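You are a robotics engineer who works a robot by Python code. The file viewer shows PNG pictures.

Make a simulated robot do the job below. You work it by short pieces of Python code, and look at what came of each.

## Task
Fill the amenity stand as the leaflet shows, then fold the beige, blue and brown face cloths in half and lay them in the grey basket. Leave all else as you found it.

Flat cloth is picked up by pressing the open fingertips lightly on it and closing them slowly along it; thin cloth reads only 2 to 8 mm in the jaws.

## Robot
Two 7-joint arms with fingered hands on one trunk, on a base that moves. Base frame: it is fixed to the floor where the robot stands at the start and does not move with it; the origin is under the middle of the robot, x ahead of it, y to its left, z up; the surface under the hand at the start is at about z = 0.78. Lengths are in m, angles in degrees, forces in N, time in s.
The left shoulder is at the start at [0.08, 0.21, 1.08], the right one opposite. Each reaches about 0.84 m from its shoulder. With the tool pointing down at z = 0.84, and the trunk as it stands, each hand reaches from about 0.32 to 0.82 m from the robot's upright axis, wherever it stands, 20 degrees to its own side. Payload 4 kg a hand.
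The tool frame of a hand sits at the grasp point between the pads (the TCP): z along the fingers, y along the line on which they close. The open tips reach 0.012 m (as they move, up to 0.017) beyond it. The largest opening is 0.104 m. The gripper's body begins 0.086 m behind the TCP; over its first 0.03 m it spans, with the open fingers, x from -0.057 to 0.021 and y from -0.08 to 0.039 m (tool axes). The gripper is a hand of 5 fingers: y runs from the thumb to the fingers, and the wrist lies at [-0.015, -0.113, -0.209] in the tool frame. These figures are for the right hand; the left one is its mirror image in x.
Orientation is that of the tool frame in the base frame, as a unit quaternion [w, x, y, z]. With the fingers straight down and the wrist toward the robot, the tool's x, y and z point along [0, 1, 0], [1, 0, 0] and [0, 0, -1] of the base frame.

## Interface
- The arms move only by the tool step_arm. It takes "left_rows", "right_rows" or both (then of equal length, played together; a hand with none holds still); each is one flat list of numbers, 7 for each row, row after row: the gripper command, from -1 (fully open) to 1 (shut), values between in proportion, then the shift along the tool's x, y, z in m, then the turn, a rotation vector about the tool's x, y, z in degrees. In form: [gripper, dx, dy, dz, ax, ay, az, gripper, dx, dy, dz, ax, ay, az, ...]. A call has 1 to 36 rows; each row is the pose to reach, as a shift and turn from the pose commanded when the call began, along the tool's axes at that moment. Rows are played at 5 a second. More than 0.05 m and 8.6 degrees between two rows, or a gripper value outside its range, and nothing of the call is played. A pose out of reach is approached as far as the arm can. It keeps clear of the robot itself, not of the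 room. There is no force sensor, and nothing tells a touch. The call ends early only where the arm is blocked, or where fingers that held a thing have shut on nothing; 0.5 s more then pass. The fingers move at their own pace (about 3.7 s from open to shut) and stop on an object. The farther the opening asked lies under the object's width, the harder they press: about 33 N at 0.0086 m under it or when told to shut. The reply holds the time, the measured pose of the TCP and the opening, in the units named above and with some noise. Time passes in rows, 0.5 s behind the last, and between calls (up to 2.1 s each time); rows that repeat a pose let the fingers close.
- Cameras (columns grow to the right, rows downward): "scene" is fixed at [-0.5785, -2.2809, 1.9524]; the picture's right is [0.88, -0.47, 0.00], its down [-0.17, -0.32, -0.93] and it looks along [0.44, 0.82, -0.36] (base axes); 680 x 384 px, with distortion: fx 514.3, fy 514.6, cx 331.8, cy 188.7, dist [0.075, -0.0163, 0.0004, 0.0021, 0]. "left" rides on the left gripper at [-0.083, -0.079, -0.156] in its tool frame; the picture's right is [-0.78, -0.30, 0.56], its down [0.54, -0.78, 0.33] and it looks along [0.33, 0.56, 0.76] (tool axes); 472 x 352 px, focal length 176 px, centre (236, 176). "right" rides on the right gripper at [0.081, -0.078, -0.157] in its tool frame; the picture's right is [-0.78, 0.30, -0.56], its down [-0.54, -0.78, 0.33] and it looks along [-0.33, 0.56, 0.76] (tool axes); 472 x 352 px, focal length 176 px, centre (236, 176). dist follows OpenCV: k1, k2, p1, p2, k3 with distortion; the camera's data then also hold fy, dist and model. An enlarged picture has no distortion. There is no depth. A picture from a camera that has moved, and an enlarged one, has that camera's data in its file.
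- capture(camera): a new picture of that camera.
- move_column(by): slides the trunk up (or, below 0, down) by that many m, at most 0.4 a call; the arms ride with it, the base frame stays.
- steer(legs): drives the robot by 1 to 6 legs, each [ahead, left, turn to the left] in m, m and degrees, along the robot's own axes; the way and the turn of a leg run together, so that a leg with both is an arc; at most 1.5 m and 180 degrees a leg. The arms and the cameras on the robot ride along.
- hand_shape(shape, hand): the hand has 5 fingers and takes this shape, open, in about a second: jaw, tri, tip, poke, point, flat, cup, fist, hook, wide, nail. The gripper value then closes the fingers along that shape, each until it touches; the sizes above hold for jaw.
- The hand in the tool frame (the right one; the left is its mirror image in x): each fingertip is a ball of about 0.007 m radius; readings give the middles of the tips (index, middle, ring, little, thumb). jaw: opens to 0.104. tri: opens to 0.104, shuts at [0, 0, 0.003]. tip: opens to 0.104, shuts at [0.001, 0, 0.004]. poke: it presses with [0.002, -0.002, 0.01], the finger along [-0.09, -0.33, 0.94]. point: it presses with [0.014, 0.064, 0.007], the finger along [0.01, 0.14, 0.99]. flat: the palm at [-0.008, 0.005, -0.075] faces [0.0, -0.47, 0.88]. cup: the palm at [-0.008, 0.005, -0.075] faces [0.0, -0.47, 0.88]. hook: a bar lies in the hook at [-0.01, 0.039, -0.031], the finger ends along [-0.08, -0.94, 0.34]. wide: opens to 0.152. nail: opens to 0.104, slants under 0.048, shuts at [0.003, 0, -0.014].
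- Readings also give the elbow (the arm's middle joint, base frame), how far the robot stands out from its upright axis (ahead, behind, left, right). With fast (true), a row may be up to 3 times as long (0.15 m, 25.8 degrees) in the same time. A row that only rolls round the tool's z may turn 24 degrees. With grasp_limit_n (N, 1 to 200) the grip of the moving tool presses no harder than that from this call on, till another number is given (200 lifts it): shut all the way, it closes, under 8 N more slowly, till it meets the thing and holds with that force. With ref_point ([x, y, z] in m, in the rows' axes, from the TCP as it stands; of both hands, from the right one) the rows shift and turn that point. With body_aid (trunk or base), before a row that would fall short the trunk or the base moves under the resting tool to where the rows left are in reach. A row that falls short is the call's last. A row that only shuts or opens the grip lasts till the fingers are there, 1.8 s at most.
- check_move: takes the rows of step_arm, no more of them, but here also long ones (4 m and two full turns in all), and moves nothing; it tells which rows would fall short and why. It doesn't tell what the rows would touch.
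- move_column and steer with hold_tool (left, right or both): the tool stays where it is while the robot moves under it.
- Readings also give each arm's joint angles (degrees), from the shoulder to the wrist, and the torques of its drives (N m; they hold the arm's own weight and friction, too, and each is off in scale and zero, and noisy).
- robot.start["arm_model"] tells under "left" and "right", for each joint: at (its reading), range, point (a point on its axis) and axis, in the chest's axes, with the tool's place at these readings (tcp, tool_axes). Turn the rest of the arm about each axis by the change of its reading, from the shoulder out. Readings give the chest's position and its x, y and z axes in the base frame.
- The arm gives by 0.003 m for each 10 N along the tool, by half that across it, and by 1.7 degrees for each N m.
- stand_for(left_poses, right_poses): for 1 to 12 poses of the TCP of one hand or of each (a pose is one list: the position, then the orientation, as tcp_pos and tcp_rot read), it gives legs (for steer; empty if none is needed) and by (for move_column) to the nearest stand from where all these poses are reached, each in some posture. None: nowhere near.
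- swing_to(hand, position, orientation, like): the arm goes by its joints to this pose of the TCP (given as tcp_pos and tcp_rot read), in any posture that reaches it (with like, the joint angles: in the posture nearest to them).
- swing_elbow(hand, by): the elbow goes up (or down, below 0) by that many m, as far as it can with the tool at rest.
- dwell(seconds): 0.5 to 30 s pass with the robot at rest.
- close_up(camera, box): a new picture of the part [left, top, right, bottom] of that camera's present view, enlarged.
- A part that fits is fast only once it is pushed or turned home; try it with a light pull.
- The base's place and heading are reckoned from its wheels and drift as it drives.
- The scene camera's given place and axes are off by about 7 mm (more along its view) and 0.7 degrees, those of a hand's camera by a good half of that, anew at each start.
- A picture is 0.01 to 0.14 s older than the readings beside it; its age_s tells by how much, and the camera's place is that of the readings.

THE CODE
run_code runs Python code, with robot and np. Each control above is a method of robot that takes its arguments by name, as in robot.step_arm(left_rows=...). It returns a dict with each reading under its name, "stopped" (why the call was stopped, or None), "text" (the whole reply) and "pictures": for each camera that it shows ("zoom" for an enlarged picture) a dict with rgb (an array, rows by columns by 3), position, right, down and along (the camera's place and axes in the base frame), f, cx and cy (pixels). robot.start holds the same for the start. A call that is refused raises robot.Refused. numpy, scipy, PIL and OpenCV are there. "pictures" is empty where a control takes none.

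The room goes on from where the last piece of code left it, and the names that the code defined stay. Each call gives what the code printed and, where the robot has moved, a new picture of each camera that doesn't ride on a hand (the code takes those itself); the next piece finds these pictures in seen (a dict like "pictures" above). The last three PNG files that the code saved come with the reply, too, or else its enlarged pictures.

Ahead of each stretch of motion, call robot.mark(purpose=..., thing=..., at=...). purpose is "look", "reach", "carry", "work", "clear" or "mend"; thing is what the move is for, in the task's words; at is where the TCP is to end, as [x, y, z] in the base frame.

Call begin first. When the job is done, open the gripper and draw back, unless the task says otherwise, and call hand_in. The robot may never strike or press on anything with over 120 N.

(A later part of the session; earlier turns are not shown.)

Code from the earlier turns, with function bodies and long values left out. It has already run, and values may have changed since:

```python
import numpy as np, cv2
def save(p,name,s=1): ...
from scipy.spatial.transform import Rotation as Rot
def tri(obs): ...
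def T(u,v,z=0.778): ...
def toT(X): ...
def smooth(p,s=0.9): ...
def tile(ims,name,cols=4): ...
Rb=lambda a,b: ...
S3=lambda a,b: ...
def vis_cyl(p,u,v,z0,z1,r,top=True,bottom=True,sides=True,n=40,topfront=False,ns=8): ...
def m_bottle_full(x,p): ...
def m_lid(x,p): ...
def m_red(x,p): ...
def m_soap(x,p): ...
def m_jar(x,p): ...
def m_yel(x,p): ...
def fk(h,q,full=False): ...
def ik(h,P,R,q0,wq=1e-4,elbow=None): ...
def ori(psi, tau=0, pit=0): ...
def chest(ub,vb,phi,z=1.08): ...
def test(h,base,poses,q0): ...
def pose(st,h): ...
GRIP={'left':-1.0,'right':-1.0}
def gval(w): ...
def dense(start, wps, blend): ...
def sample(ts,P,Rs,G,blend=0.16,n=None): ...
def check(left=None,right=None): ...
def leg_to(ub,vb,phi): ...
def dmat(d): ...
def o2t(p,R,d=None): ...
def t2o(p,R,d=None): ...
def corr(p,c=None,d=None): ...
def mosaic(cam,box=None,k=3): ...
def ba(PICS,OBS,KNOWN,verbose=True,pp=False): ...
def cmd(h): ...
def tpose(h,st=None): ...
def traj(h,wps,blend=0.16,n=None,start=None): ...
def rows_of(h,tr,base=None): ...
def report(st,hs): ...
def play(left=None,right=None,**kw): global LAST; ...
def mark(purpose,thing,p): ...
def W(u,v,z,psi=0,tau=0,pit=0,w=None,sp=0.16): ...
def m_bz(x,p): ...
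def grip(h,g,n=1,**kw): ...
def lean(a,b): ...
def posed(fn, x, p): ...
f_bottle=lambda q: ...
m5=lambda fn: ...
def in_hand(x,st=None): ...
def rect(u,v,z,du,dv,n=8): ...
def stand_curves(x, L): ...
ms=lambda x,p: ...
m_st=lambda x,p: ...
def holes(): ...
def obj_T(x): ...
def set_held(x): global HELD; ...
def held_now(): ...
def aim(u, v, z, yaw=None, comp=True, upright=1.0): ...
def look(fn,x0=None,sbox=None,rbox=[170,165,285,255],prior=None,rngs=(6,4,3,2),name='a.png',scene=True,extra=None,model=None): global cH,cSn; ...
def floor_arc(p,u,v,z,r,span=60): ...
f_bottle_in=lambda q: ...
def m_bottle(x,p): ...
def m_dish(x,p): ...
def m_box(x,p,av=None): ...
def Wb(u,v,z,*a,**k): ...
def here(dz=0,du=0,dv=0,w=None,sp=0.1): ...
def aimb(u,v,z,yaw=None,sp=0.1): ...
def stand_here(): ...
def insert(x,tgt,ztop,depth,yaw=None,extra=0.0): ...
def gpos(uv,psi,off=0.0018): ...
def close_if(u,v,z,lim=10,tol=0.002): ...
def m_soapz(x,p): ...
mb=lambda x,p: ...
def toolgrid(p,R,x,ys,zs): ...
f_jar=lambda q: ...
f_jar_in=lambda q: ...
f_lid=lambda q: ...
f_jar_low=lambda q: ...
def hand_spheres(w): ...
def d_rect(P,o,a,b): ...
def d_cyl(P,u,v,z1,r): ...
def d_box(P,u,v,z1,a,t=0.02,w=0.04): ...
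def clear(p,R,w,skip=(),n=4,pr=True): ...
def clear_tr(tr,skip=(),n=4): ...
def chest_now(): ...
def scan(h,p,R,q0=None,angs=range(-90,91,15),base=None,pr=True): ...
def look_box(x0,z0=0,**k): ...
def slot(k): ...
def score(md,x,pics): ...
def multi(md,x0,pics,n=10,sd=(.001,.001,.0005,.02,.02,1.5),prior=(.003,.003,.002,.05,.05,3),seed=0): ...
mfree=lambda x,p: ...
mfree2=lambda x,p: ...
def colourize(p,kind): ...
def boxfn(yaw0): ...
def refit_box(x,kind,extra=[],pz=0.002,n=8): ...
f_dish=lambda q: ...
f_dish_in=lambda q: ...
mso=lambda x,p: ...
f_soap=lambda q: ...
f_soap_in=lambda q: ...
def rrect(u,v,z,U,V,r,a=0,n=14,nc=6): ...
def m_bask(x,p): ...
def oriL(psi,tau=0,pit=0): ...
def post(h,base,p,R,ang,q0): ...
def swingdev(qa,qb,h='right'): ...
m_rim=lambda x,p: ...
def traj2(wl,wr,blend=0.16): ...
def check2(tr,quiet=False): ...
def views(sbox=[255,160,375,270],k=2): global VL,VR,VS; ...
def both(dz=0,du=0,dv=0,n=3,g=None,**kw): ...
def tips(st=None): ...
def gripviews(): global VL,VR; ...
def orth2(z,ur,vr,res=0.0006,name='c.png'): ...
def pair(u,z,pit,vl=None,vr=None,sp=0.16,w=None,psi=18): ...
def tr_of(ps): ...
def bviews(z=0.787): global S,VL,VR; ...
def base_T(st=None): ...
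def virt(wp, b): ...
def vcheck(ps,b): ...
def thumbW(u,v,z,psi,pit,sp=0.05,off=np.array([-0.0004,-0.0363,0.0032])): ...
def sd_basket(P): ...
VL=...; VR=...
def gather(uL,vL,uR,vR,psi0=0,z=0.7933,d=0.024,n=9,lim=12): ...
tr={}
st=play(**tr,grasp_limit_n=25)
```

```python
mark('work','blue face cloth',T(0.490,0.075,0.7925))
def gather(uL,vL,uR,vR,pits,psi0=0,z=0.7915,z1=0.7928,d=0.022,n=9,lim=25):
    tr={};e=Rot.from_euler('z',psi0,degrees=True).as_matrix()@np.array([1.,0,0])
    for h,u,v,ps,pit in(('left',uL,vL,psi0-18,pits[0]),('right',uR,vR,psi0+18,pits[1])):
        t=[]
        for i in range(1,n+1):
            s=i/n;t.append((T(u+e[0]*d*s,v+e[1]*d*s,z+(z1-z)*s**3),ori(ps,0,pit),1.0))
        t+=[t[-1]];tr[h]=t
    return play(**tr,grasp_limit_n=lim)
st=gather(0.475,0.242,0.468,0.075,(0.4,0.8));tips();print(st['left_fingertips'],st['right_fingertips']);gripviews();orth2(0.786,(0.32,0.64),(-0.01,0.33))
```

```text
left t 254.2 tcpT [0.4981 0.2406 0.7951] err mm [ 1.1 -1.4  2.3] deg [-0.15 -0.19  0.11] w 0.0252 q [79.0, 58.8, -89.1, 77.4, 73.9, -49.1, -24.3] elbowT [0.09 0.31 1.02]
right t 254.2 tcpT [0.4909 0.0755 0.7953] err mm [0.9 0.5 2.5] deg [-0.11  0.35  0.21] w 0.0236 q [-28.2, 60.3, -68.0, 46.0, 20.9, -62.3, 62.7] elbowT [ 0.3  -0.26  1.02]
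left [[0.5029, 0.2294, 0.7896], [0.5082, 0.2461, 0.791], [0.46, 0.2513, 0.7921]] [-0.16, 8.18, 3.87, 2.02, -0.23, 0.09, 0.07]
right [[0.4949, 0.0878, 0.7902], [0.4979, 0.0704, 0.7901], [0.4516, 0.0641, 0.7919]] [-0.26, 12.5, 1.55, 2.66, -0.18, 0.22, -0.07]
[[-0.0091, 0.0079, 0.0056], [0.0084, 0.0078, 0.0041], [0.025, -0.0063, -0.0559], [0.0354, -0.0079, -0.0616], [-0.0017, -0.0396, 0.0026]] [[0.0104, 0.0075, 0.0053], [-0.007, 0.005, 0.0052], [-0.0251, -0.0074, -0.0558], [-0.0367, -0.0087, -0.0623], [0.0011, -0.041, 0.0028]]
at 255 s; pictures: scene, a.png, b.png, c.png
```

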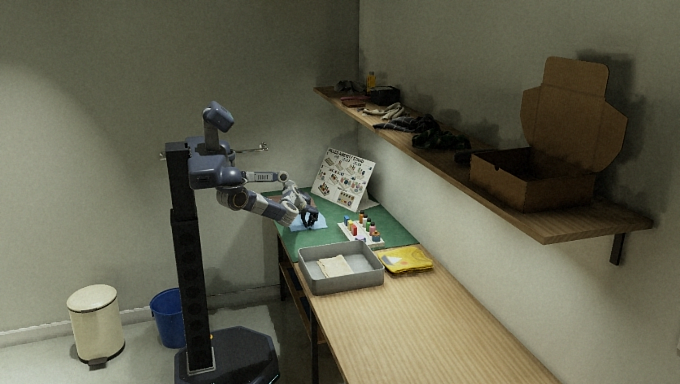

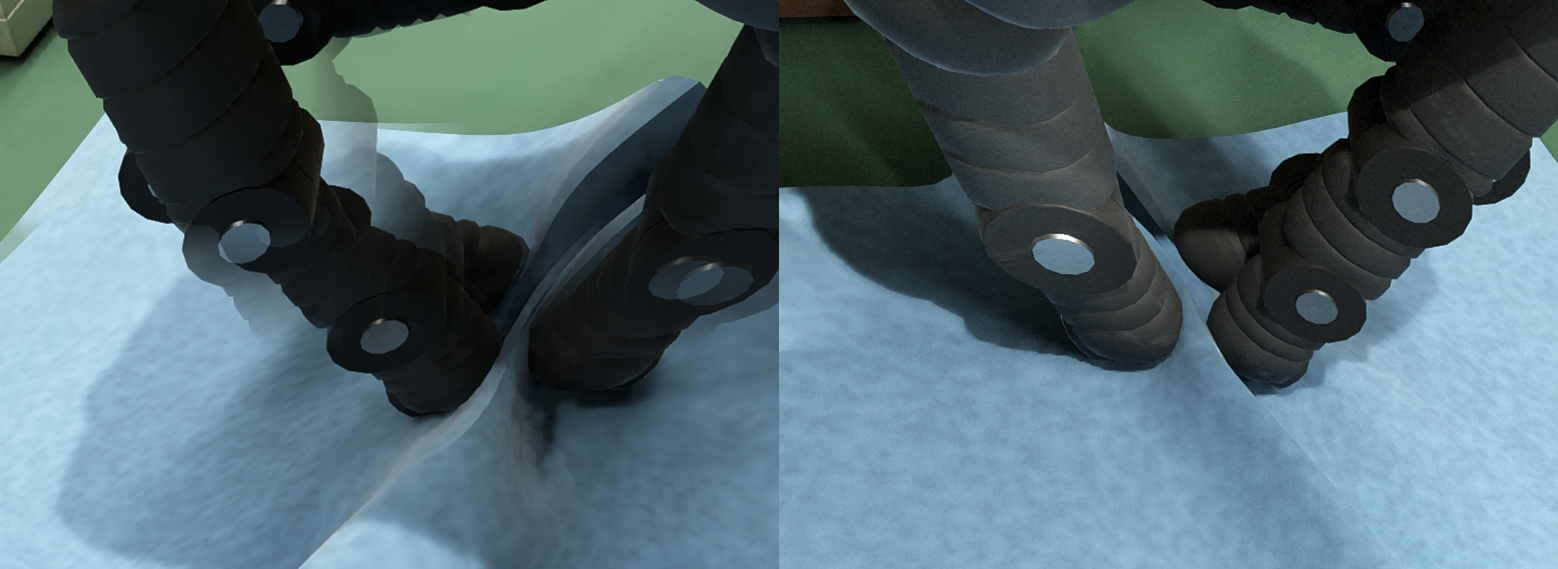

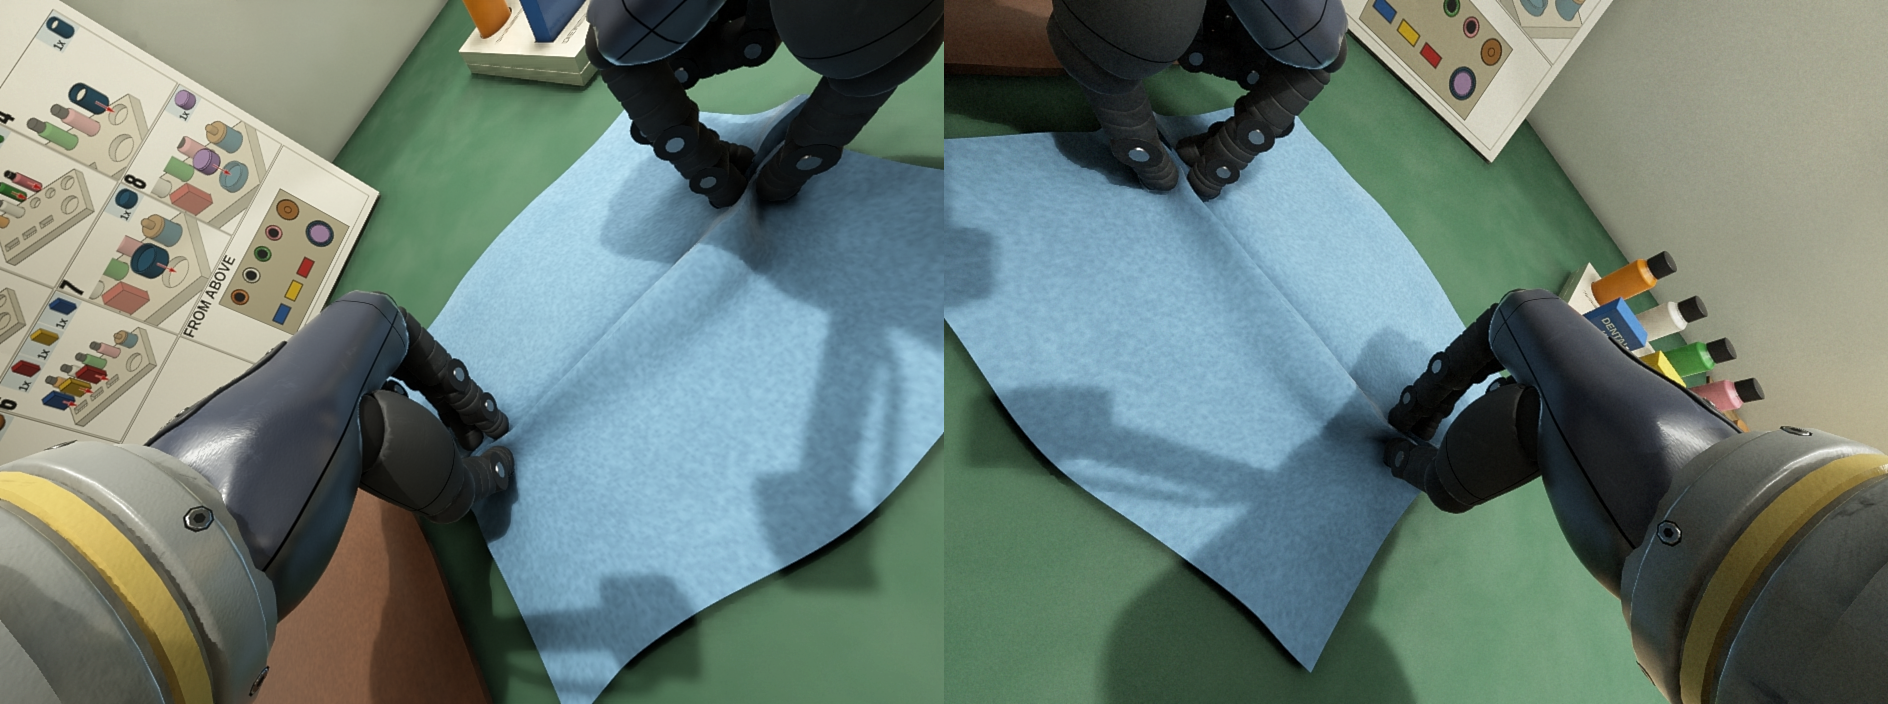

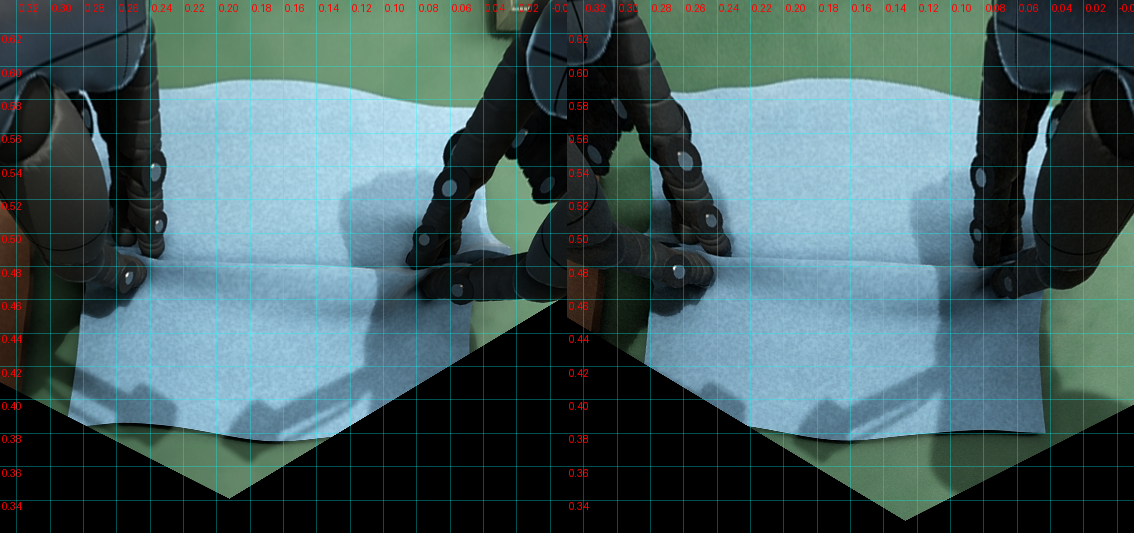

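```python
mark('work','blue face cloth',T(0.48,0.075,0.94))
tr=traj2([W(0.495,0.242,0.812,-18,0,1,sp=0.04),W(0.482,0.242,0.94,-18,0,3,sp=0.12)],[W(0.489,0.075,0.812,18,0,1,sp=0.04),W(0.48,0.075,0.94,18,0,3,sp=0.12)])
print(len(tr['left']));st=play(**tr,grasp_limit_n=14);tips();print(st['left_fingertips'],st['right_fingertips']);gripviews()
S=corr(mosaic('scene',box=[270,170,350,250],k=6));save(S,'c.png',2)
```

```text
12
left t 258.1 tcpT [0.482  0.2424 0.9399] err mm [ 0.   0.4 -0.1] deg [-0.03 -0.03  0.05] w 0.0018 q [83.6, 71.8, -79.4, 91.6, 81.4, -61.5, -15.0] elbowT [0.08 0.34 1.08]
right t 258.1 tcpT [0.4798 0.0752 0.9398] err mm [-0.2  0.2 -0.2] deg [0.16 0.09 0.05] w 0.0005 q [-24.6, 70.7, -64.3, 61.8, 25.7, -81.2, 59.9] elbowT [ 0.32 -0.26  1.07]
left [[0.4761, 0.2389, 0.9388], [0.4795, 0.2539, 0.9384], [0.4626, 0.2475, 0.9362]] [-0.75, 9.44, 6.4, 2.27, 0.09, 0.91, 0.16]
right [[0.4746, 0.0813, 0.9375], [0.4814, 0.0647, 0.937], [0.4597, 0.0694, 0.936]] [0.37, 15.14, 3.48, 2.4, -0.93, 0.56, -0.08]
[[-0.0052, -0.0046, 0.0009], [0.0101, -0.006, 0.0012], [0.025, -0.0036, -0.0649], [0.0374, -0.0046, -0.0702], [-0.0012, -0.0202, 0.0026]] [[0.0074, -0.0032, 0.0022], [-0.0105, -0.0019, 0.0027], [-0.0248, -0.0056, -0.0658], [-0.0369, -0.0062, -0.0706], [0.0006, -0.0211, 0.0028]]
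at 261 s; pictures: scene, a.png, b.png, c.png
```

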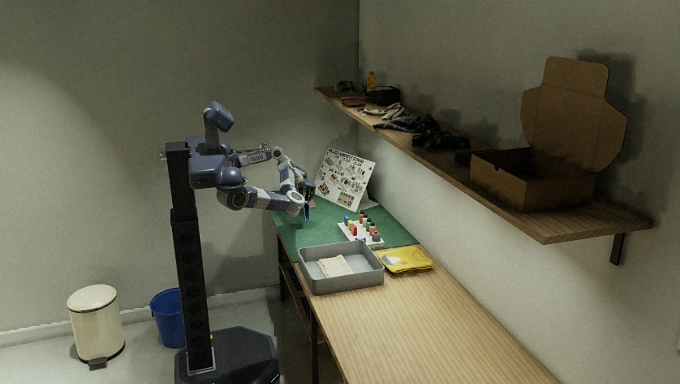

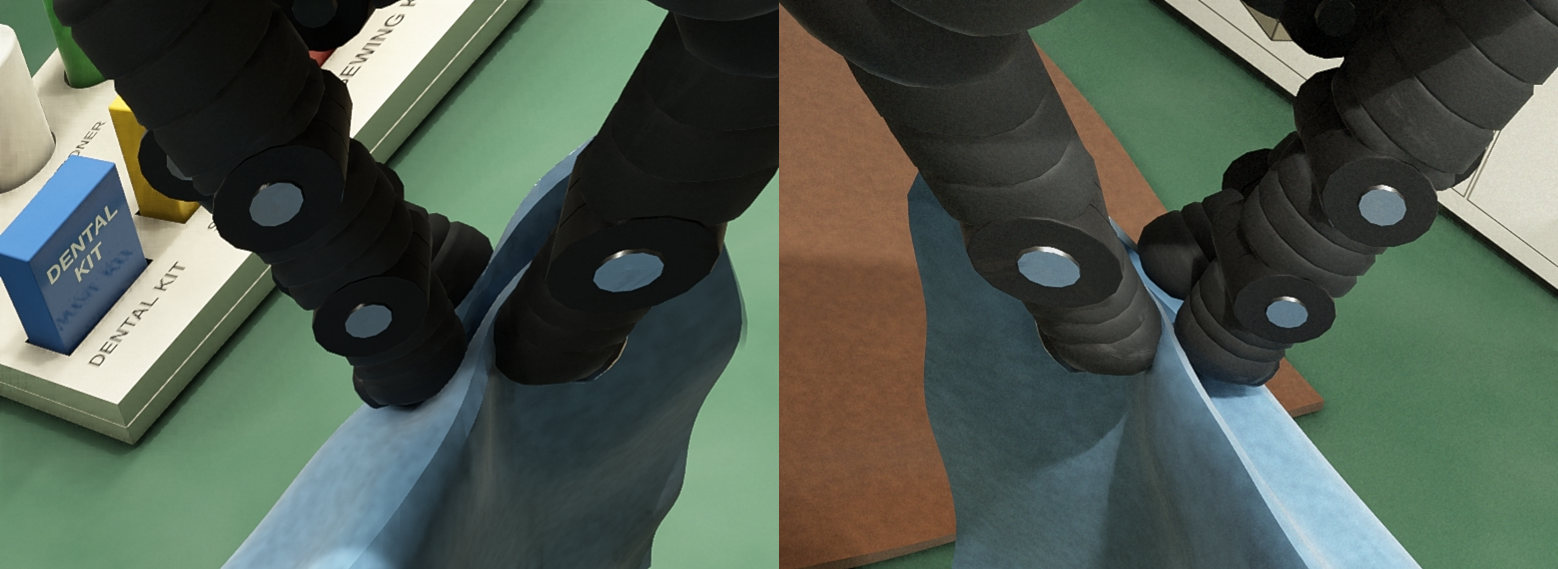

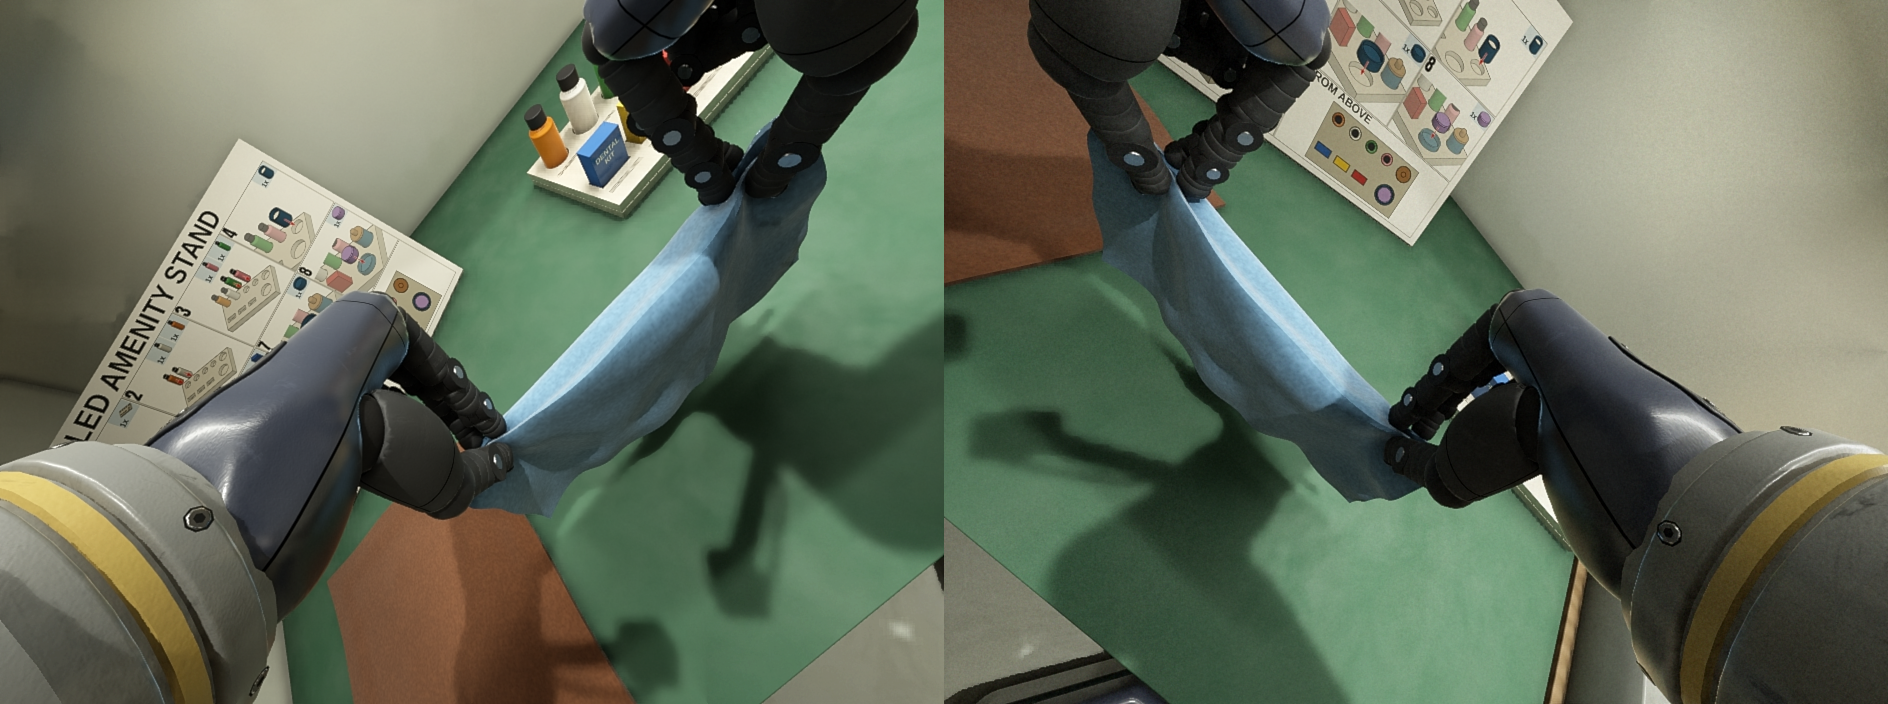

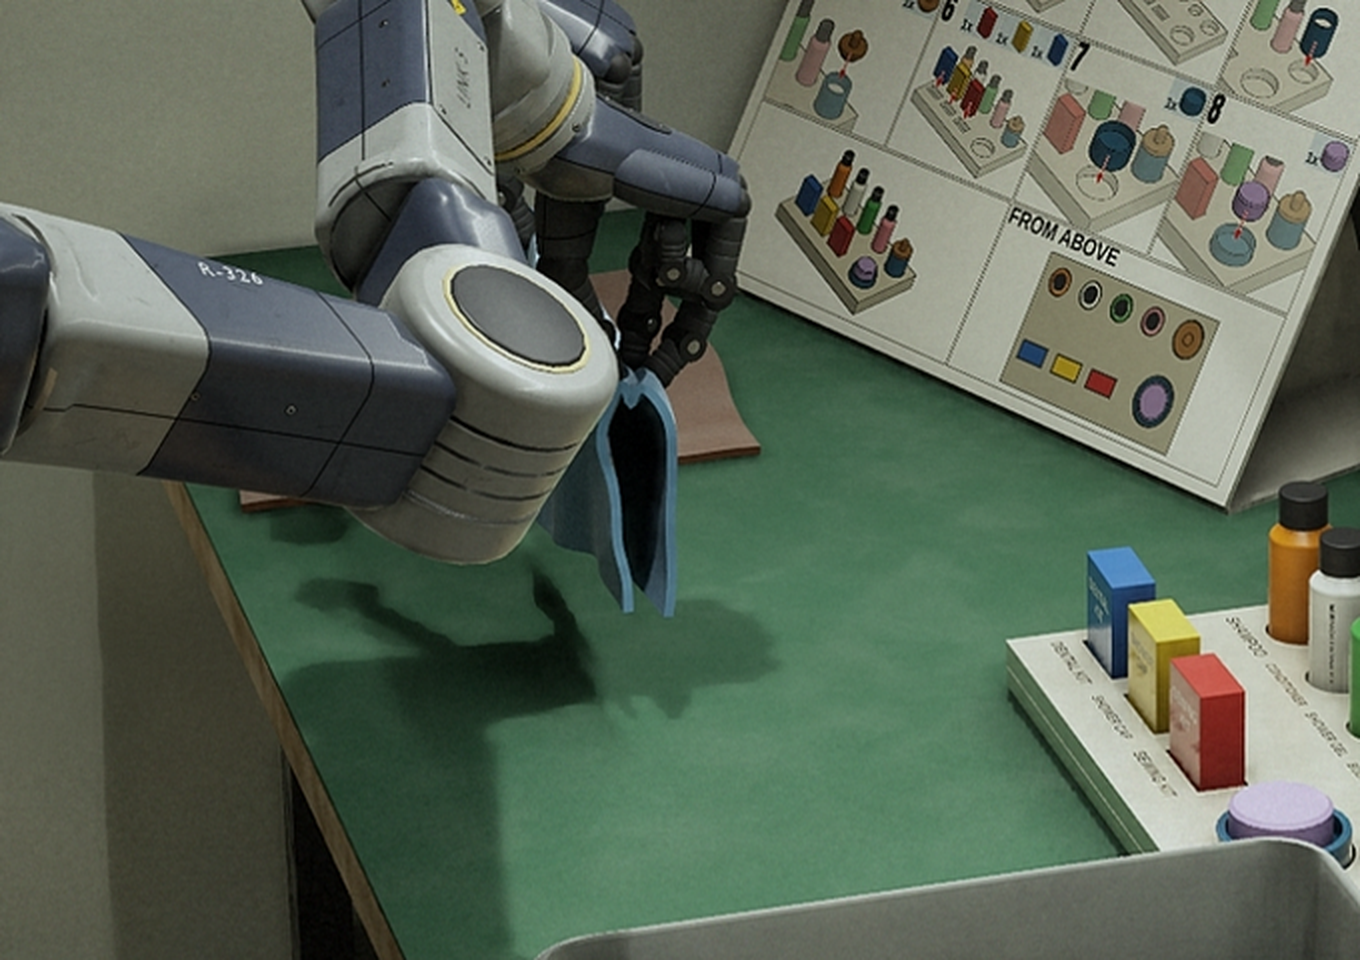

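```python
for a,b in [((552,516),(161,258)),((797,260),(406,501))]:
    X,e=tri([(VL,*a),(VR,*b)]);print(toT(X).round(4),np.round(e,4))
X,e=tri([(VL,797,260),(VR,406,501),(S,627/2,611/2)]);print(toT(X).round(4),np.round(e,4))
VLb,VRb=-0.3535,-0.5205
ps=[pair(0.47,1.0,5,0.10,-0.067,sp=0.2),pair(0.45,1.01,6,-0.10,-0.267,sp=0.2),pair(0.43,1.005,5,sp=0.2)]
tr=tr_of(ps);print(len(tr['left']));check2(tr)
for (p,R,g) in tr['right'][::2]:print(toT(p).round(3))
```

```text
[0.4552 0.2765 0.8334] [0.0011 0.0011]
[0.459  0.041  0.8326] [0.0006 0.0006]
[0.4589 0.0419 0.8349] [0.0012 0.0003 0.0011]
19
['every row is in reach']
[0.48  0.073 0.941]
[0.477 0.03  0.959]
[ 0.472 -0.042  0.988]
[ 0.465 -0.118  1.002]
[ 0.457 -0.197  1.006]
[ 0.45  -0.276  1.009]
[ 0.443 -0.354  1.008]
[ 0.437 -0.433  1.007]
[ 0.431 -0.504  1.005]
[ 0.43  -0.521  1.005]
at 261 s; pictures: scene
```

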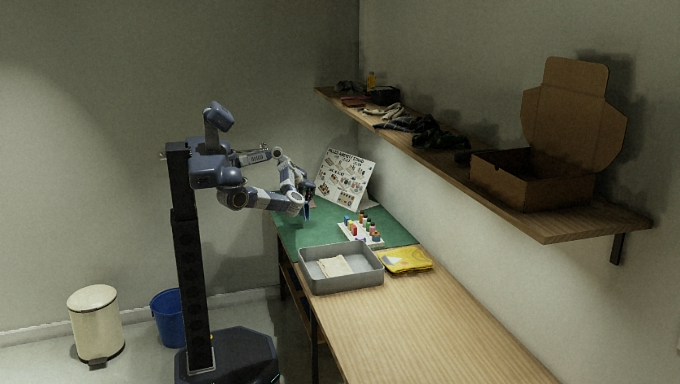

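```python
VLb,VRb=-0.352,-0.519
mark('carry','blue face cloth',T(0.432,VRb,0.935))
ps=[pair(0.472,0.99,5,0.10,-0.067,sp=0.2),pair(0.455,1.0,5,-0.10,-0.267,sp=0.2),pair(0.435,0.995,4,VLb+0.004,VRb+0.004,sp=0.18),pair(0.432,0.935,3,sp=0.1)]
st=play(**tr_of(ps));tips();bviews(0.797)
```

```text
left t 266.3 tcpT [ 0.4317 -0.351   0.9346] err mm [-0.3  1.  -0.4] deg [-0.24  0.11 -0.1 ] w 0.0018 q [-13.5, 80.3, -87.3, 80.5, 40.5, -81.8, 78.4] elbowT [0.36 0.01 1.13]
right t 266.3 tcpT [ 0.4327 -0.5191  0.9341] err mm [ 0.7 -0.1 -0.9] deg [-0.16 -0.09 -0.2 ] w 0.0007 q [80.3, 43.4, -56.0, 106.4, 58.1, -87.0, -18.3] elbowT [ 0.08 -0.56  0.96]
left [[0.4258, -0.3545, 0.9334], [0.4292, -0.3395, 0.9331], [0.4123, -0.346, 0.9309]] [-0.61, 11.49, 5.52, 1.47, -0.87, -0.21, 0.21]
right [[0.4275, -0.5131, 0.9317], [0.4343, -0.5297, 0.9313], [0.4126, -0.5251, 0.9301]] [0.74, 8.9, 3.44, 2.84, -0.13, 1.19, -0.14]
at 267 s; pictures: scene, a.png, b.png, c.png
```

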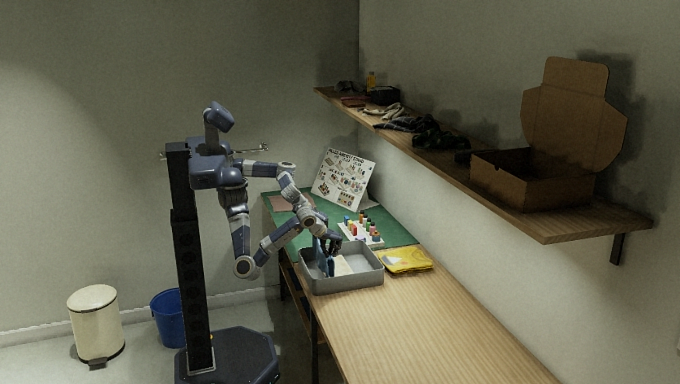

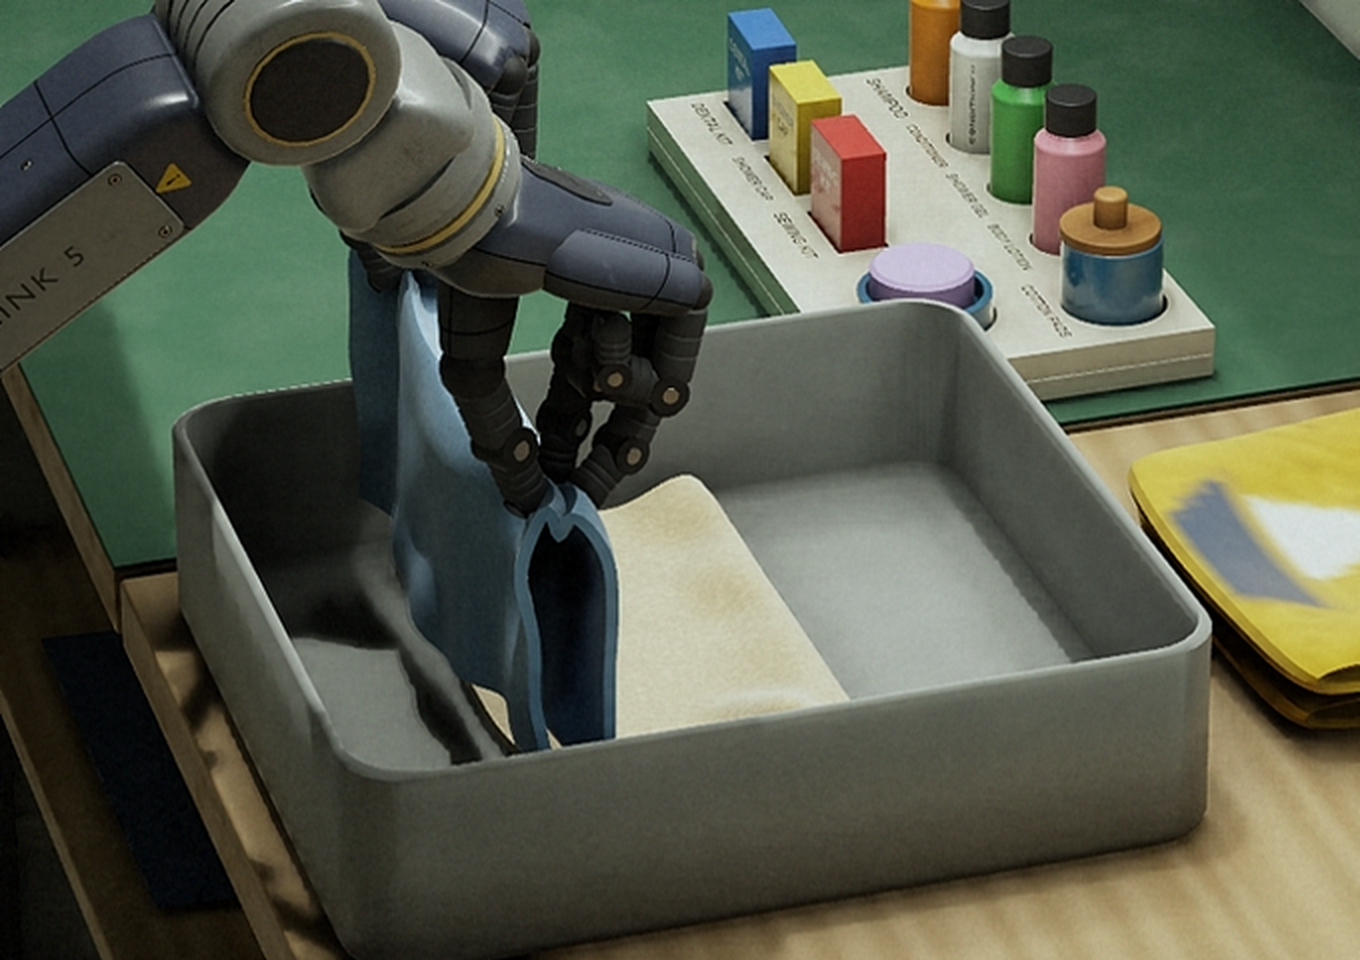

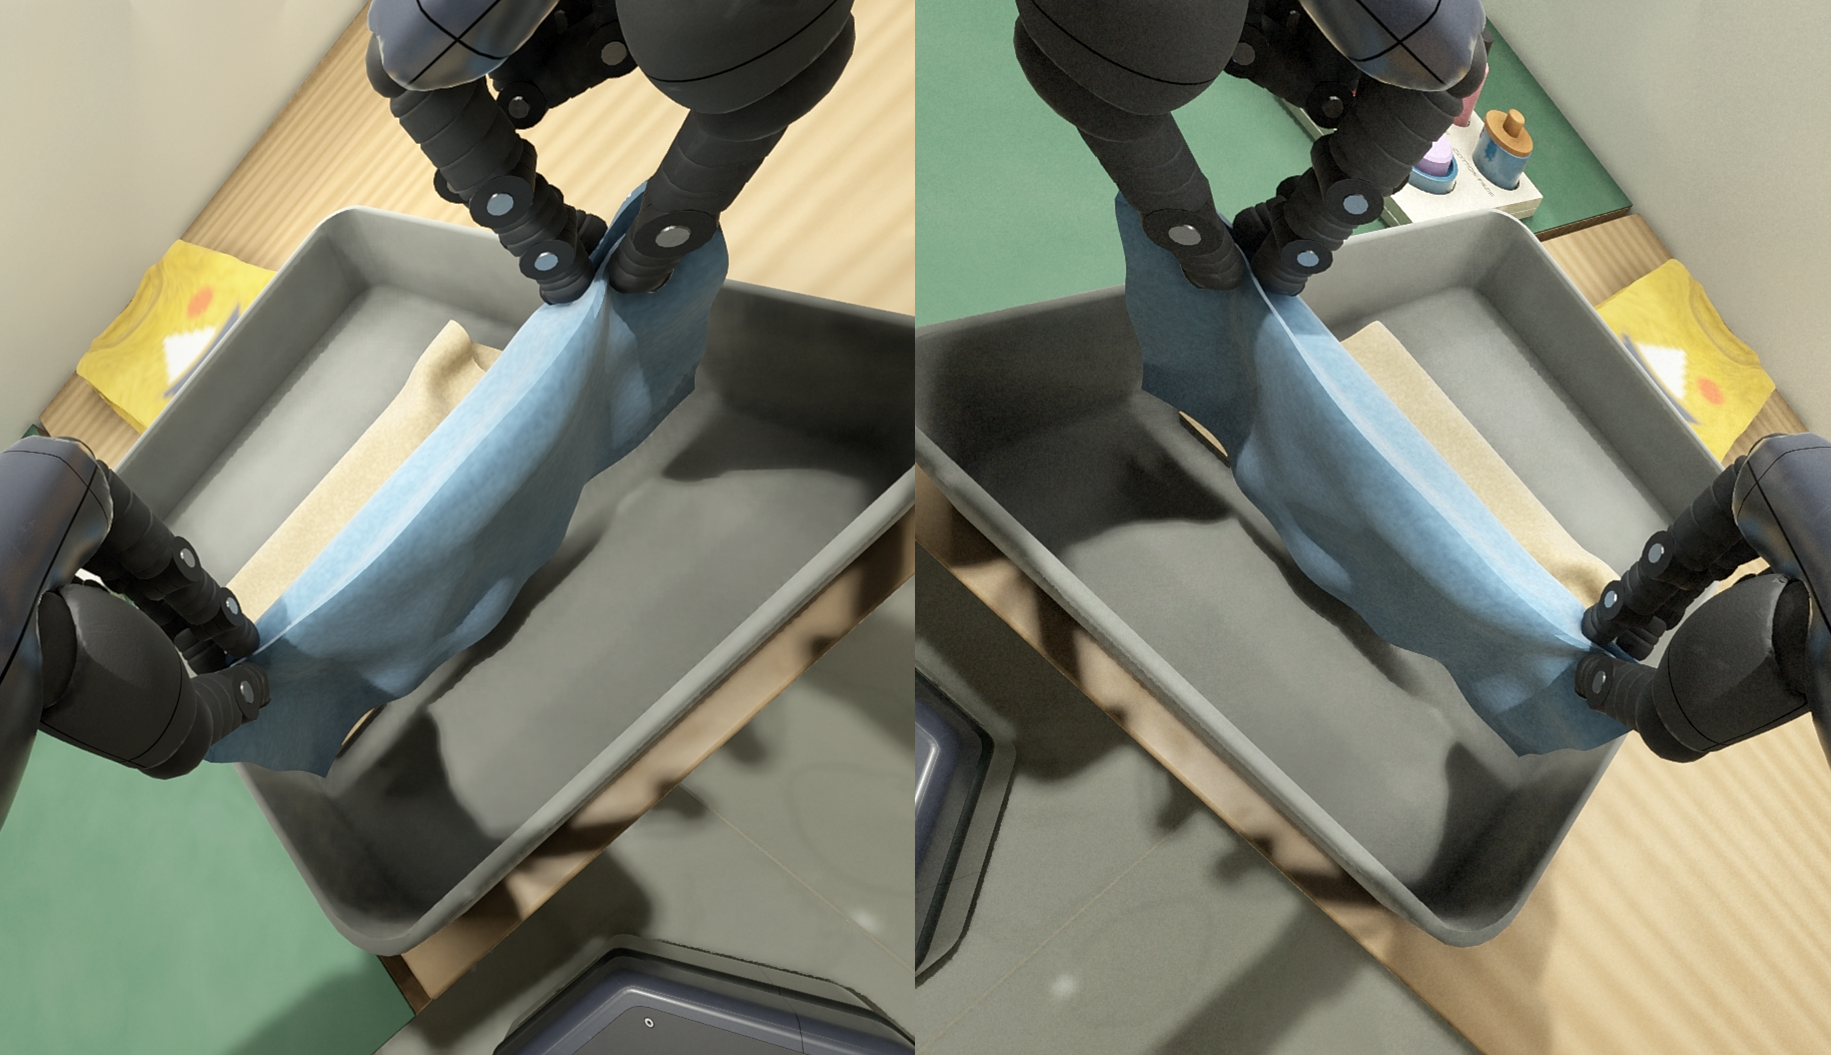

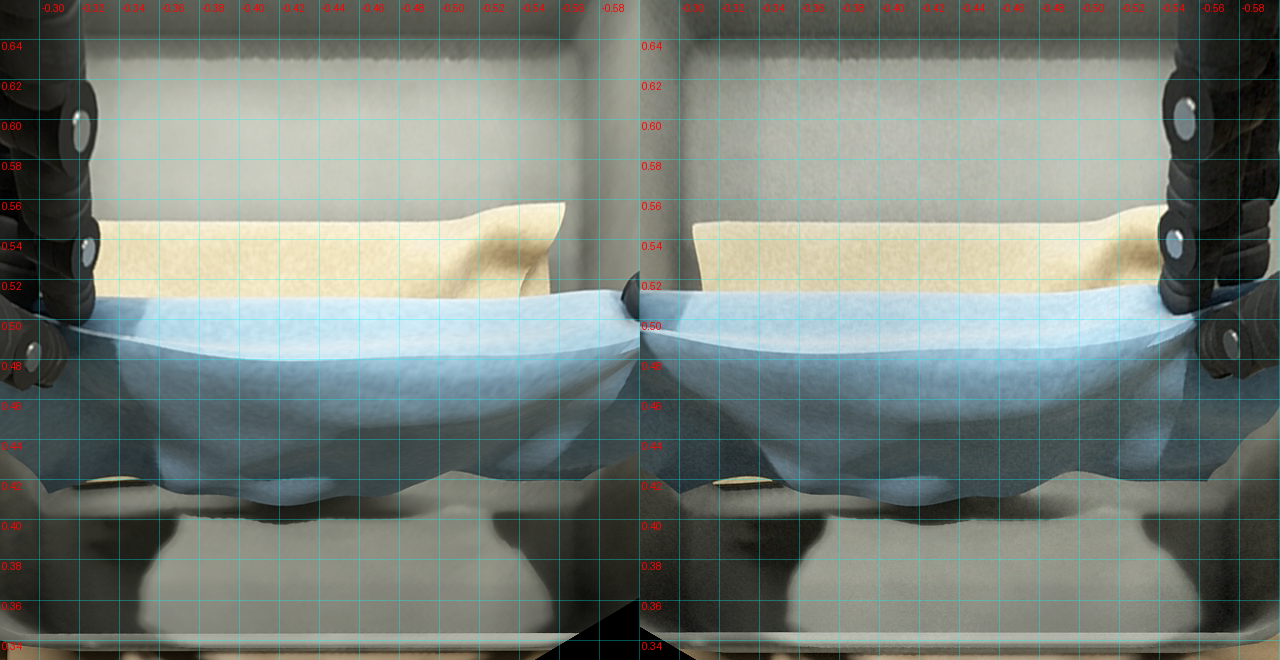

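```python
mark('carry','blue face cloth',T(0.548,VRb,0.83))
ps=[pair(0.434,0.911,3,sp=0.07),pair(0.478,0.888,3,sp=0.07),pair(0.517,0.860,3,sp=0.07),pair(0.548,0.830,3,sp=0.07)]
st=play(**tr_of(ps));tips();bviews(0.803)
```

```text
left t 270.4 tcpT [ 0.5482 -0.3514  0.8295] err mm [ 0.2  0.6 -0.5] deg [-0.04  0.23 -0.1 ] w 0.0018 q [-17.6, 72.2, -89.8, 49.2, 39.5, -56.4, 65.1] elbowT [ 0.34 -0.01  1.09]
right t 270.4 tcpT [ 0.5481 -0.5182  0.8287] err mm [ 0.1  0.8 -1.3] deg [-0.08  0.   -0.2 ] w 0.0007 q [62.0, 44.3, -57.5, 76.5, 53.4, -64.6, -25.6] elbowT [ 0.14 -0.55  0.96]
left [[0.5423, -0.3549, 0.8283], [0.5457, -0.3399, 0.828], [0.5288, -0.3463, 0.8258]] [-0.41, 14.59, 4.47, 1.86, -0.63, 0.23, 0.15]
right [[0.5429, -0.5121, 0.8263], [0.5498, -0.5287, 0.8259], [0.5281, -0.5242, 0.8248]] [1.19, 11.16, 3.43, 4.59, -0.04, 1.28, -0.08]
at 270 s; pictures: scene, a.png, b.png, c.png
```

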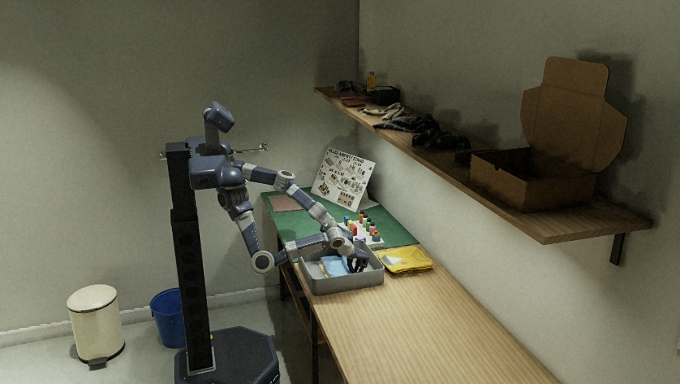

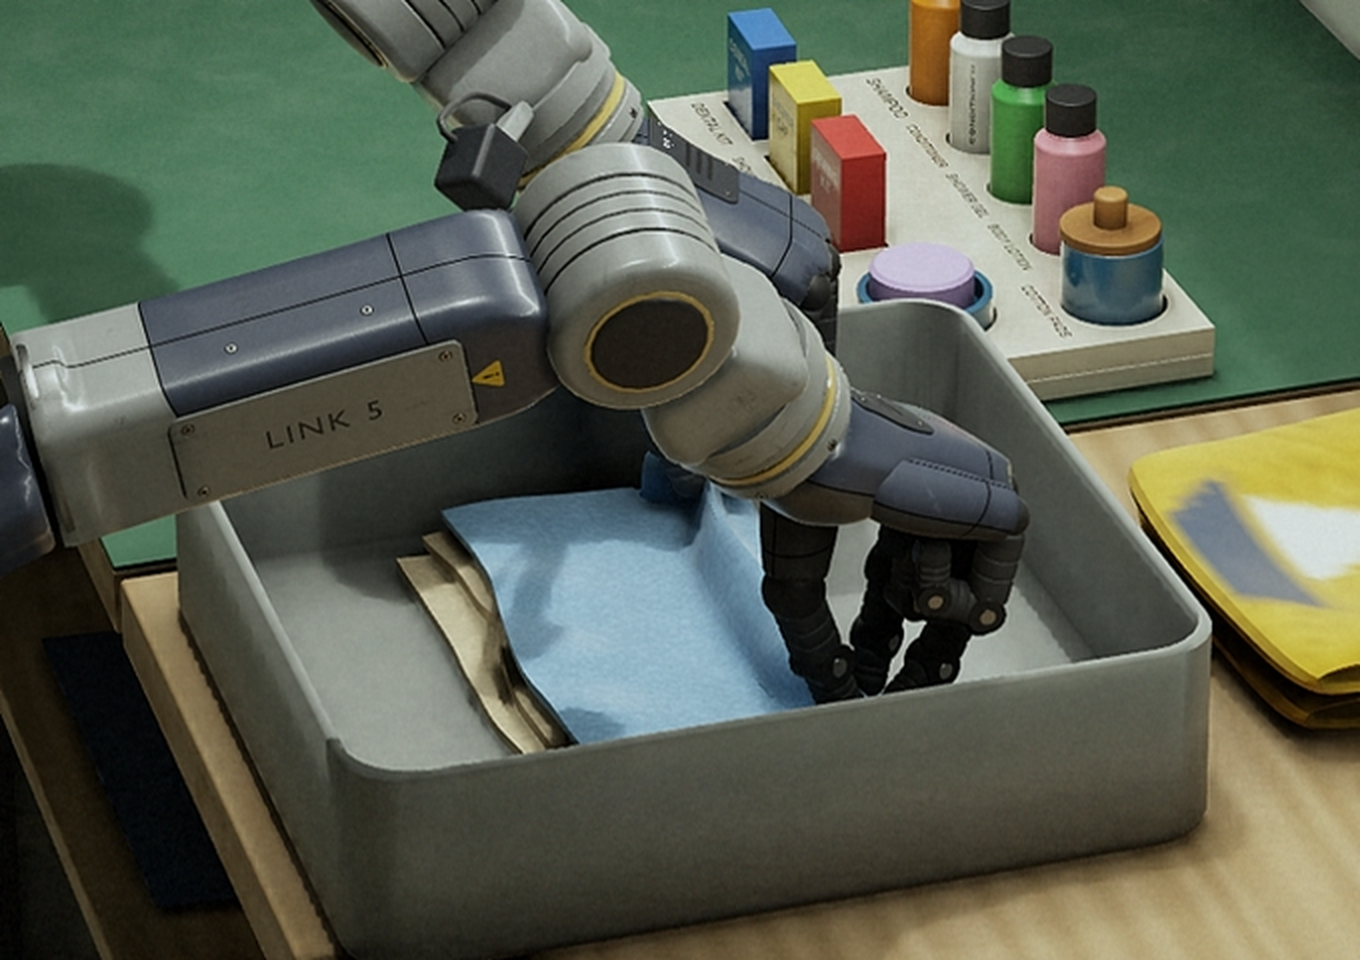

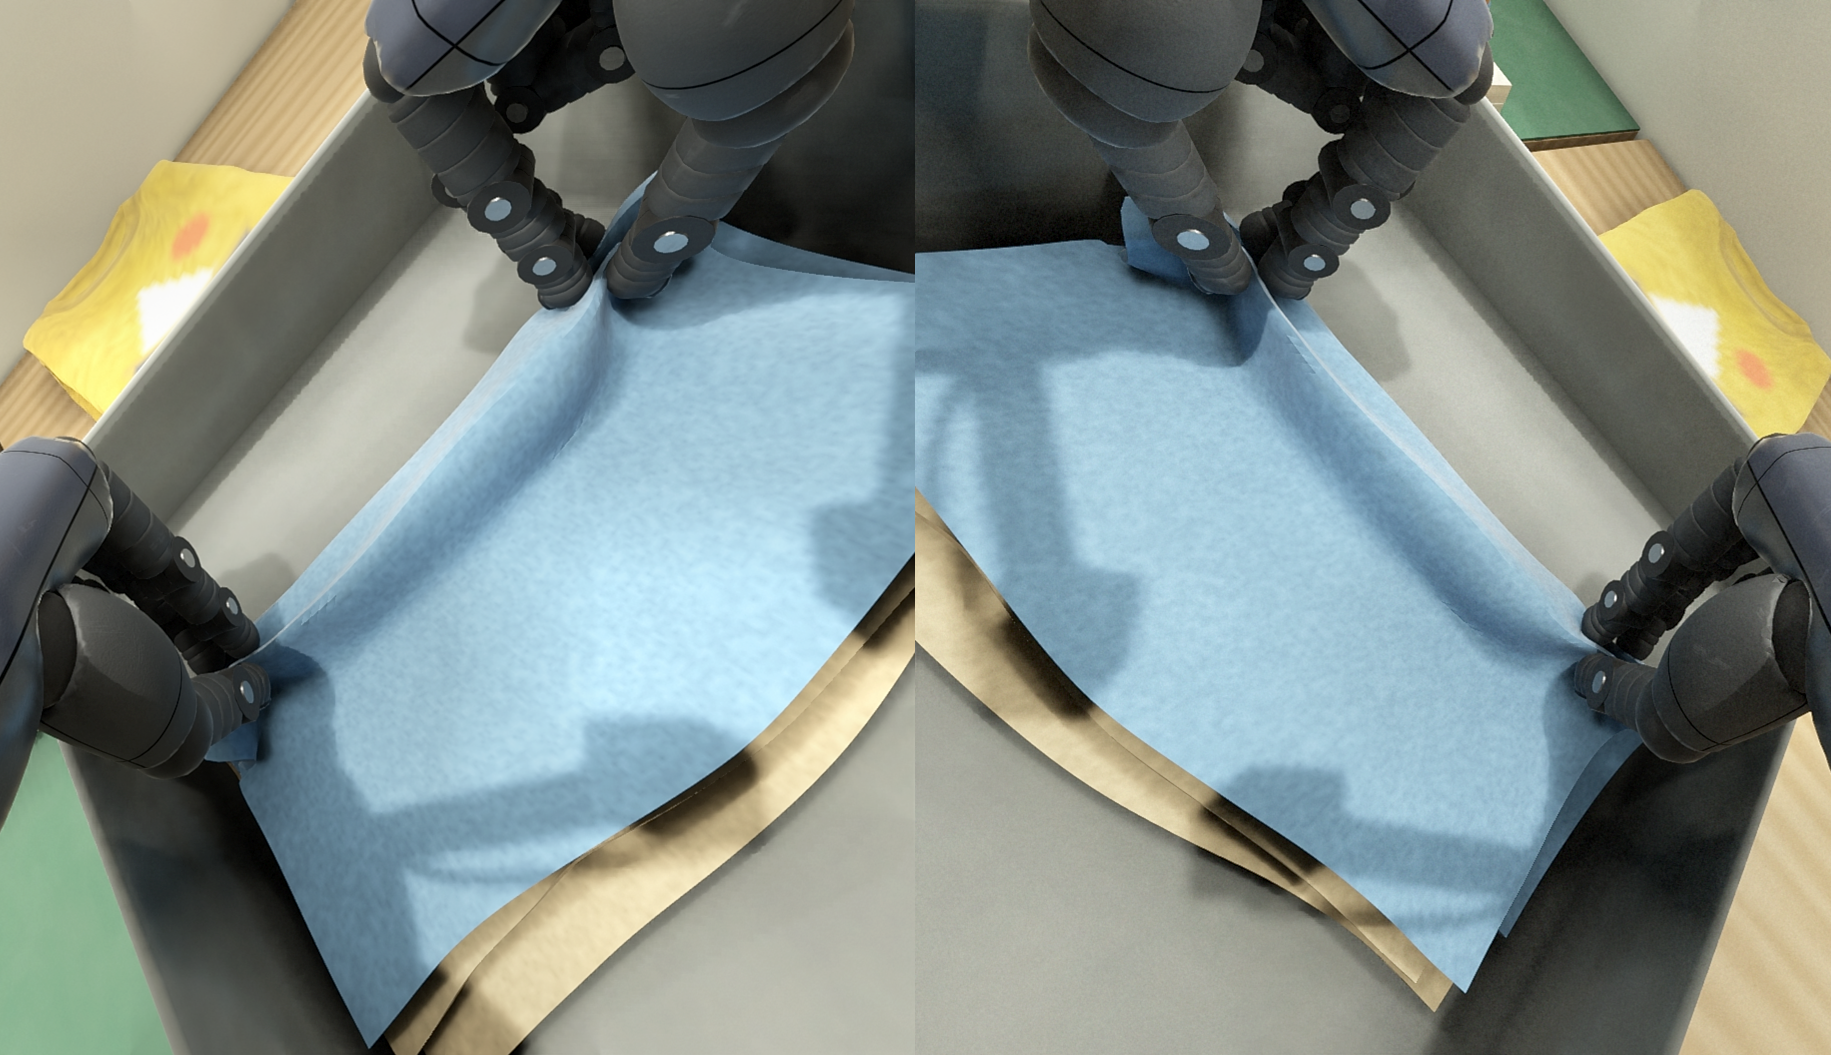

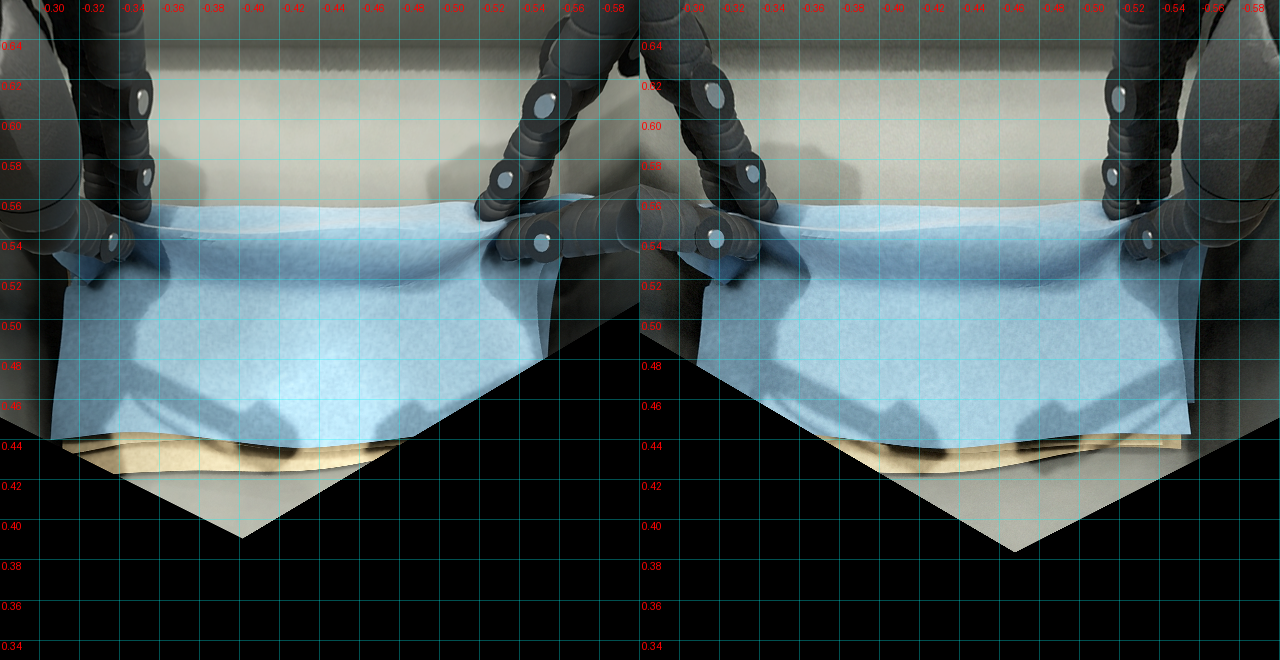

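```python
mark('work','blue face cloth',T(0.567,VRb,0.826))
st=play(**tr_of([pair(0.567,0.826,3,sp=0.035)]));tips();bviews(0.803)
```

```text
left t 272.1 tcpT [ 0.5671 -0.351   0.8254] err mm [ 0.1  1.  -0.6] deg [ 0.01  0.13 -0.1 ] w 0.0018 q [-19.3, 72.1, -88.5, 43.2, 41.1, -53.3, 61.2] elbowT [ 0.34 -0.02  1.09]
right t 272.1 tcpT [ 0.567  -0.5182  0.8252] err mm [ 0.   0.8 -0.8] deg [-0.08  0.   -0.2 ] w 0.0007 q [58.2, 46.4, -56.3, 71.6, 54.3, -62.5, -26.1] elbowT [ 0.16 -0.55  0.96]
left [[0.5611, -0.3546, 0.8243], [0.5645, -0.3396, 0.8239], [0.5476, -0.346, 0.8217]] [-1.12, 15.12, 4.21, 1.17, -0.54, 0.19, 0.14]
right [[0.5618, -0.5121, 0.8228], [0.5686, -0.5287, 0.8224], [0.547, -0.5241, 0.8213]] [0.95, 12.19, 3.66, 4.47, -0.05, 1.24, -0.12]
at 272 s; pictures: scene, a.png, b.png, c.png
```

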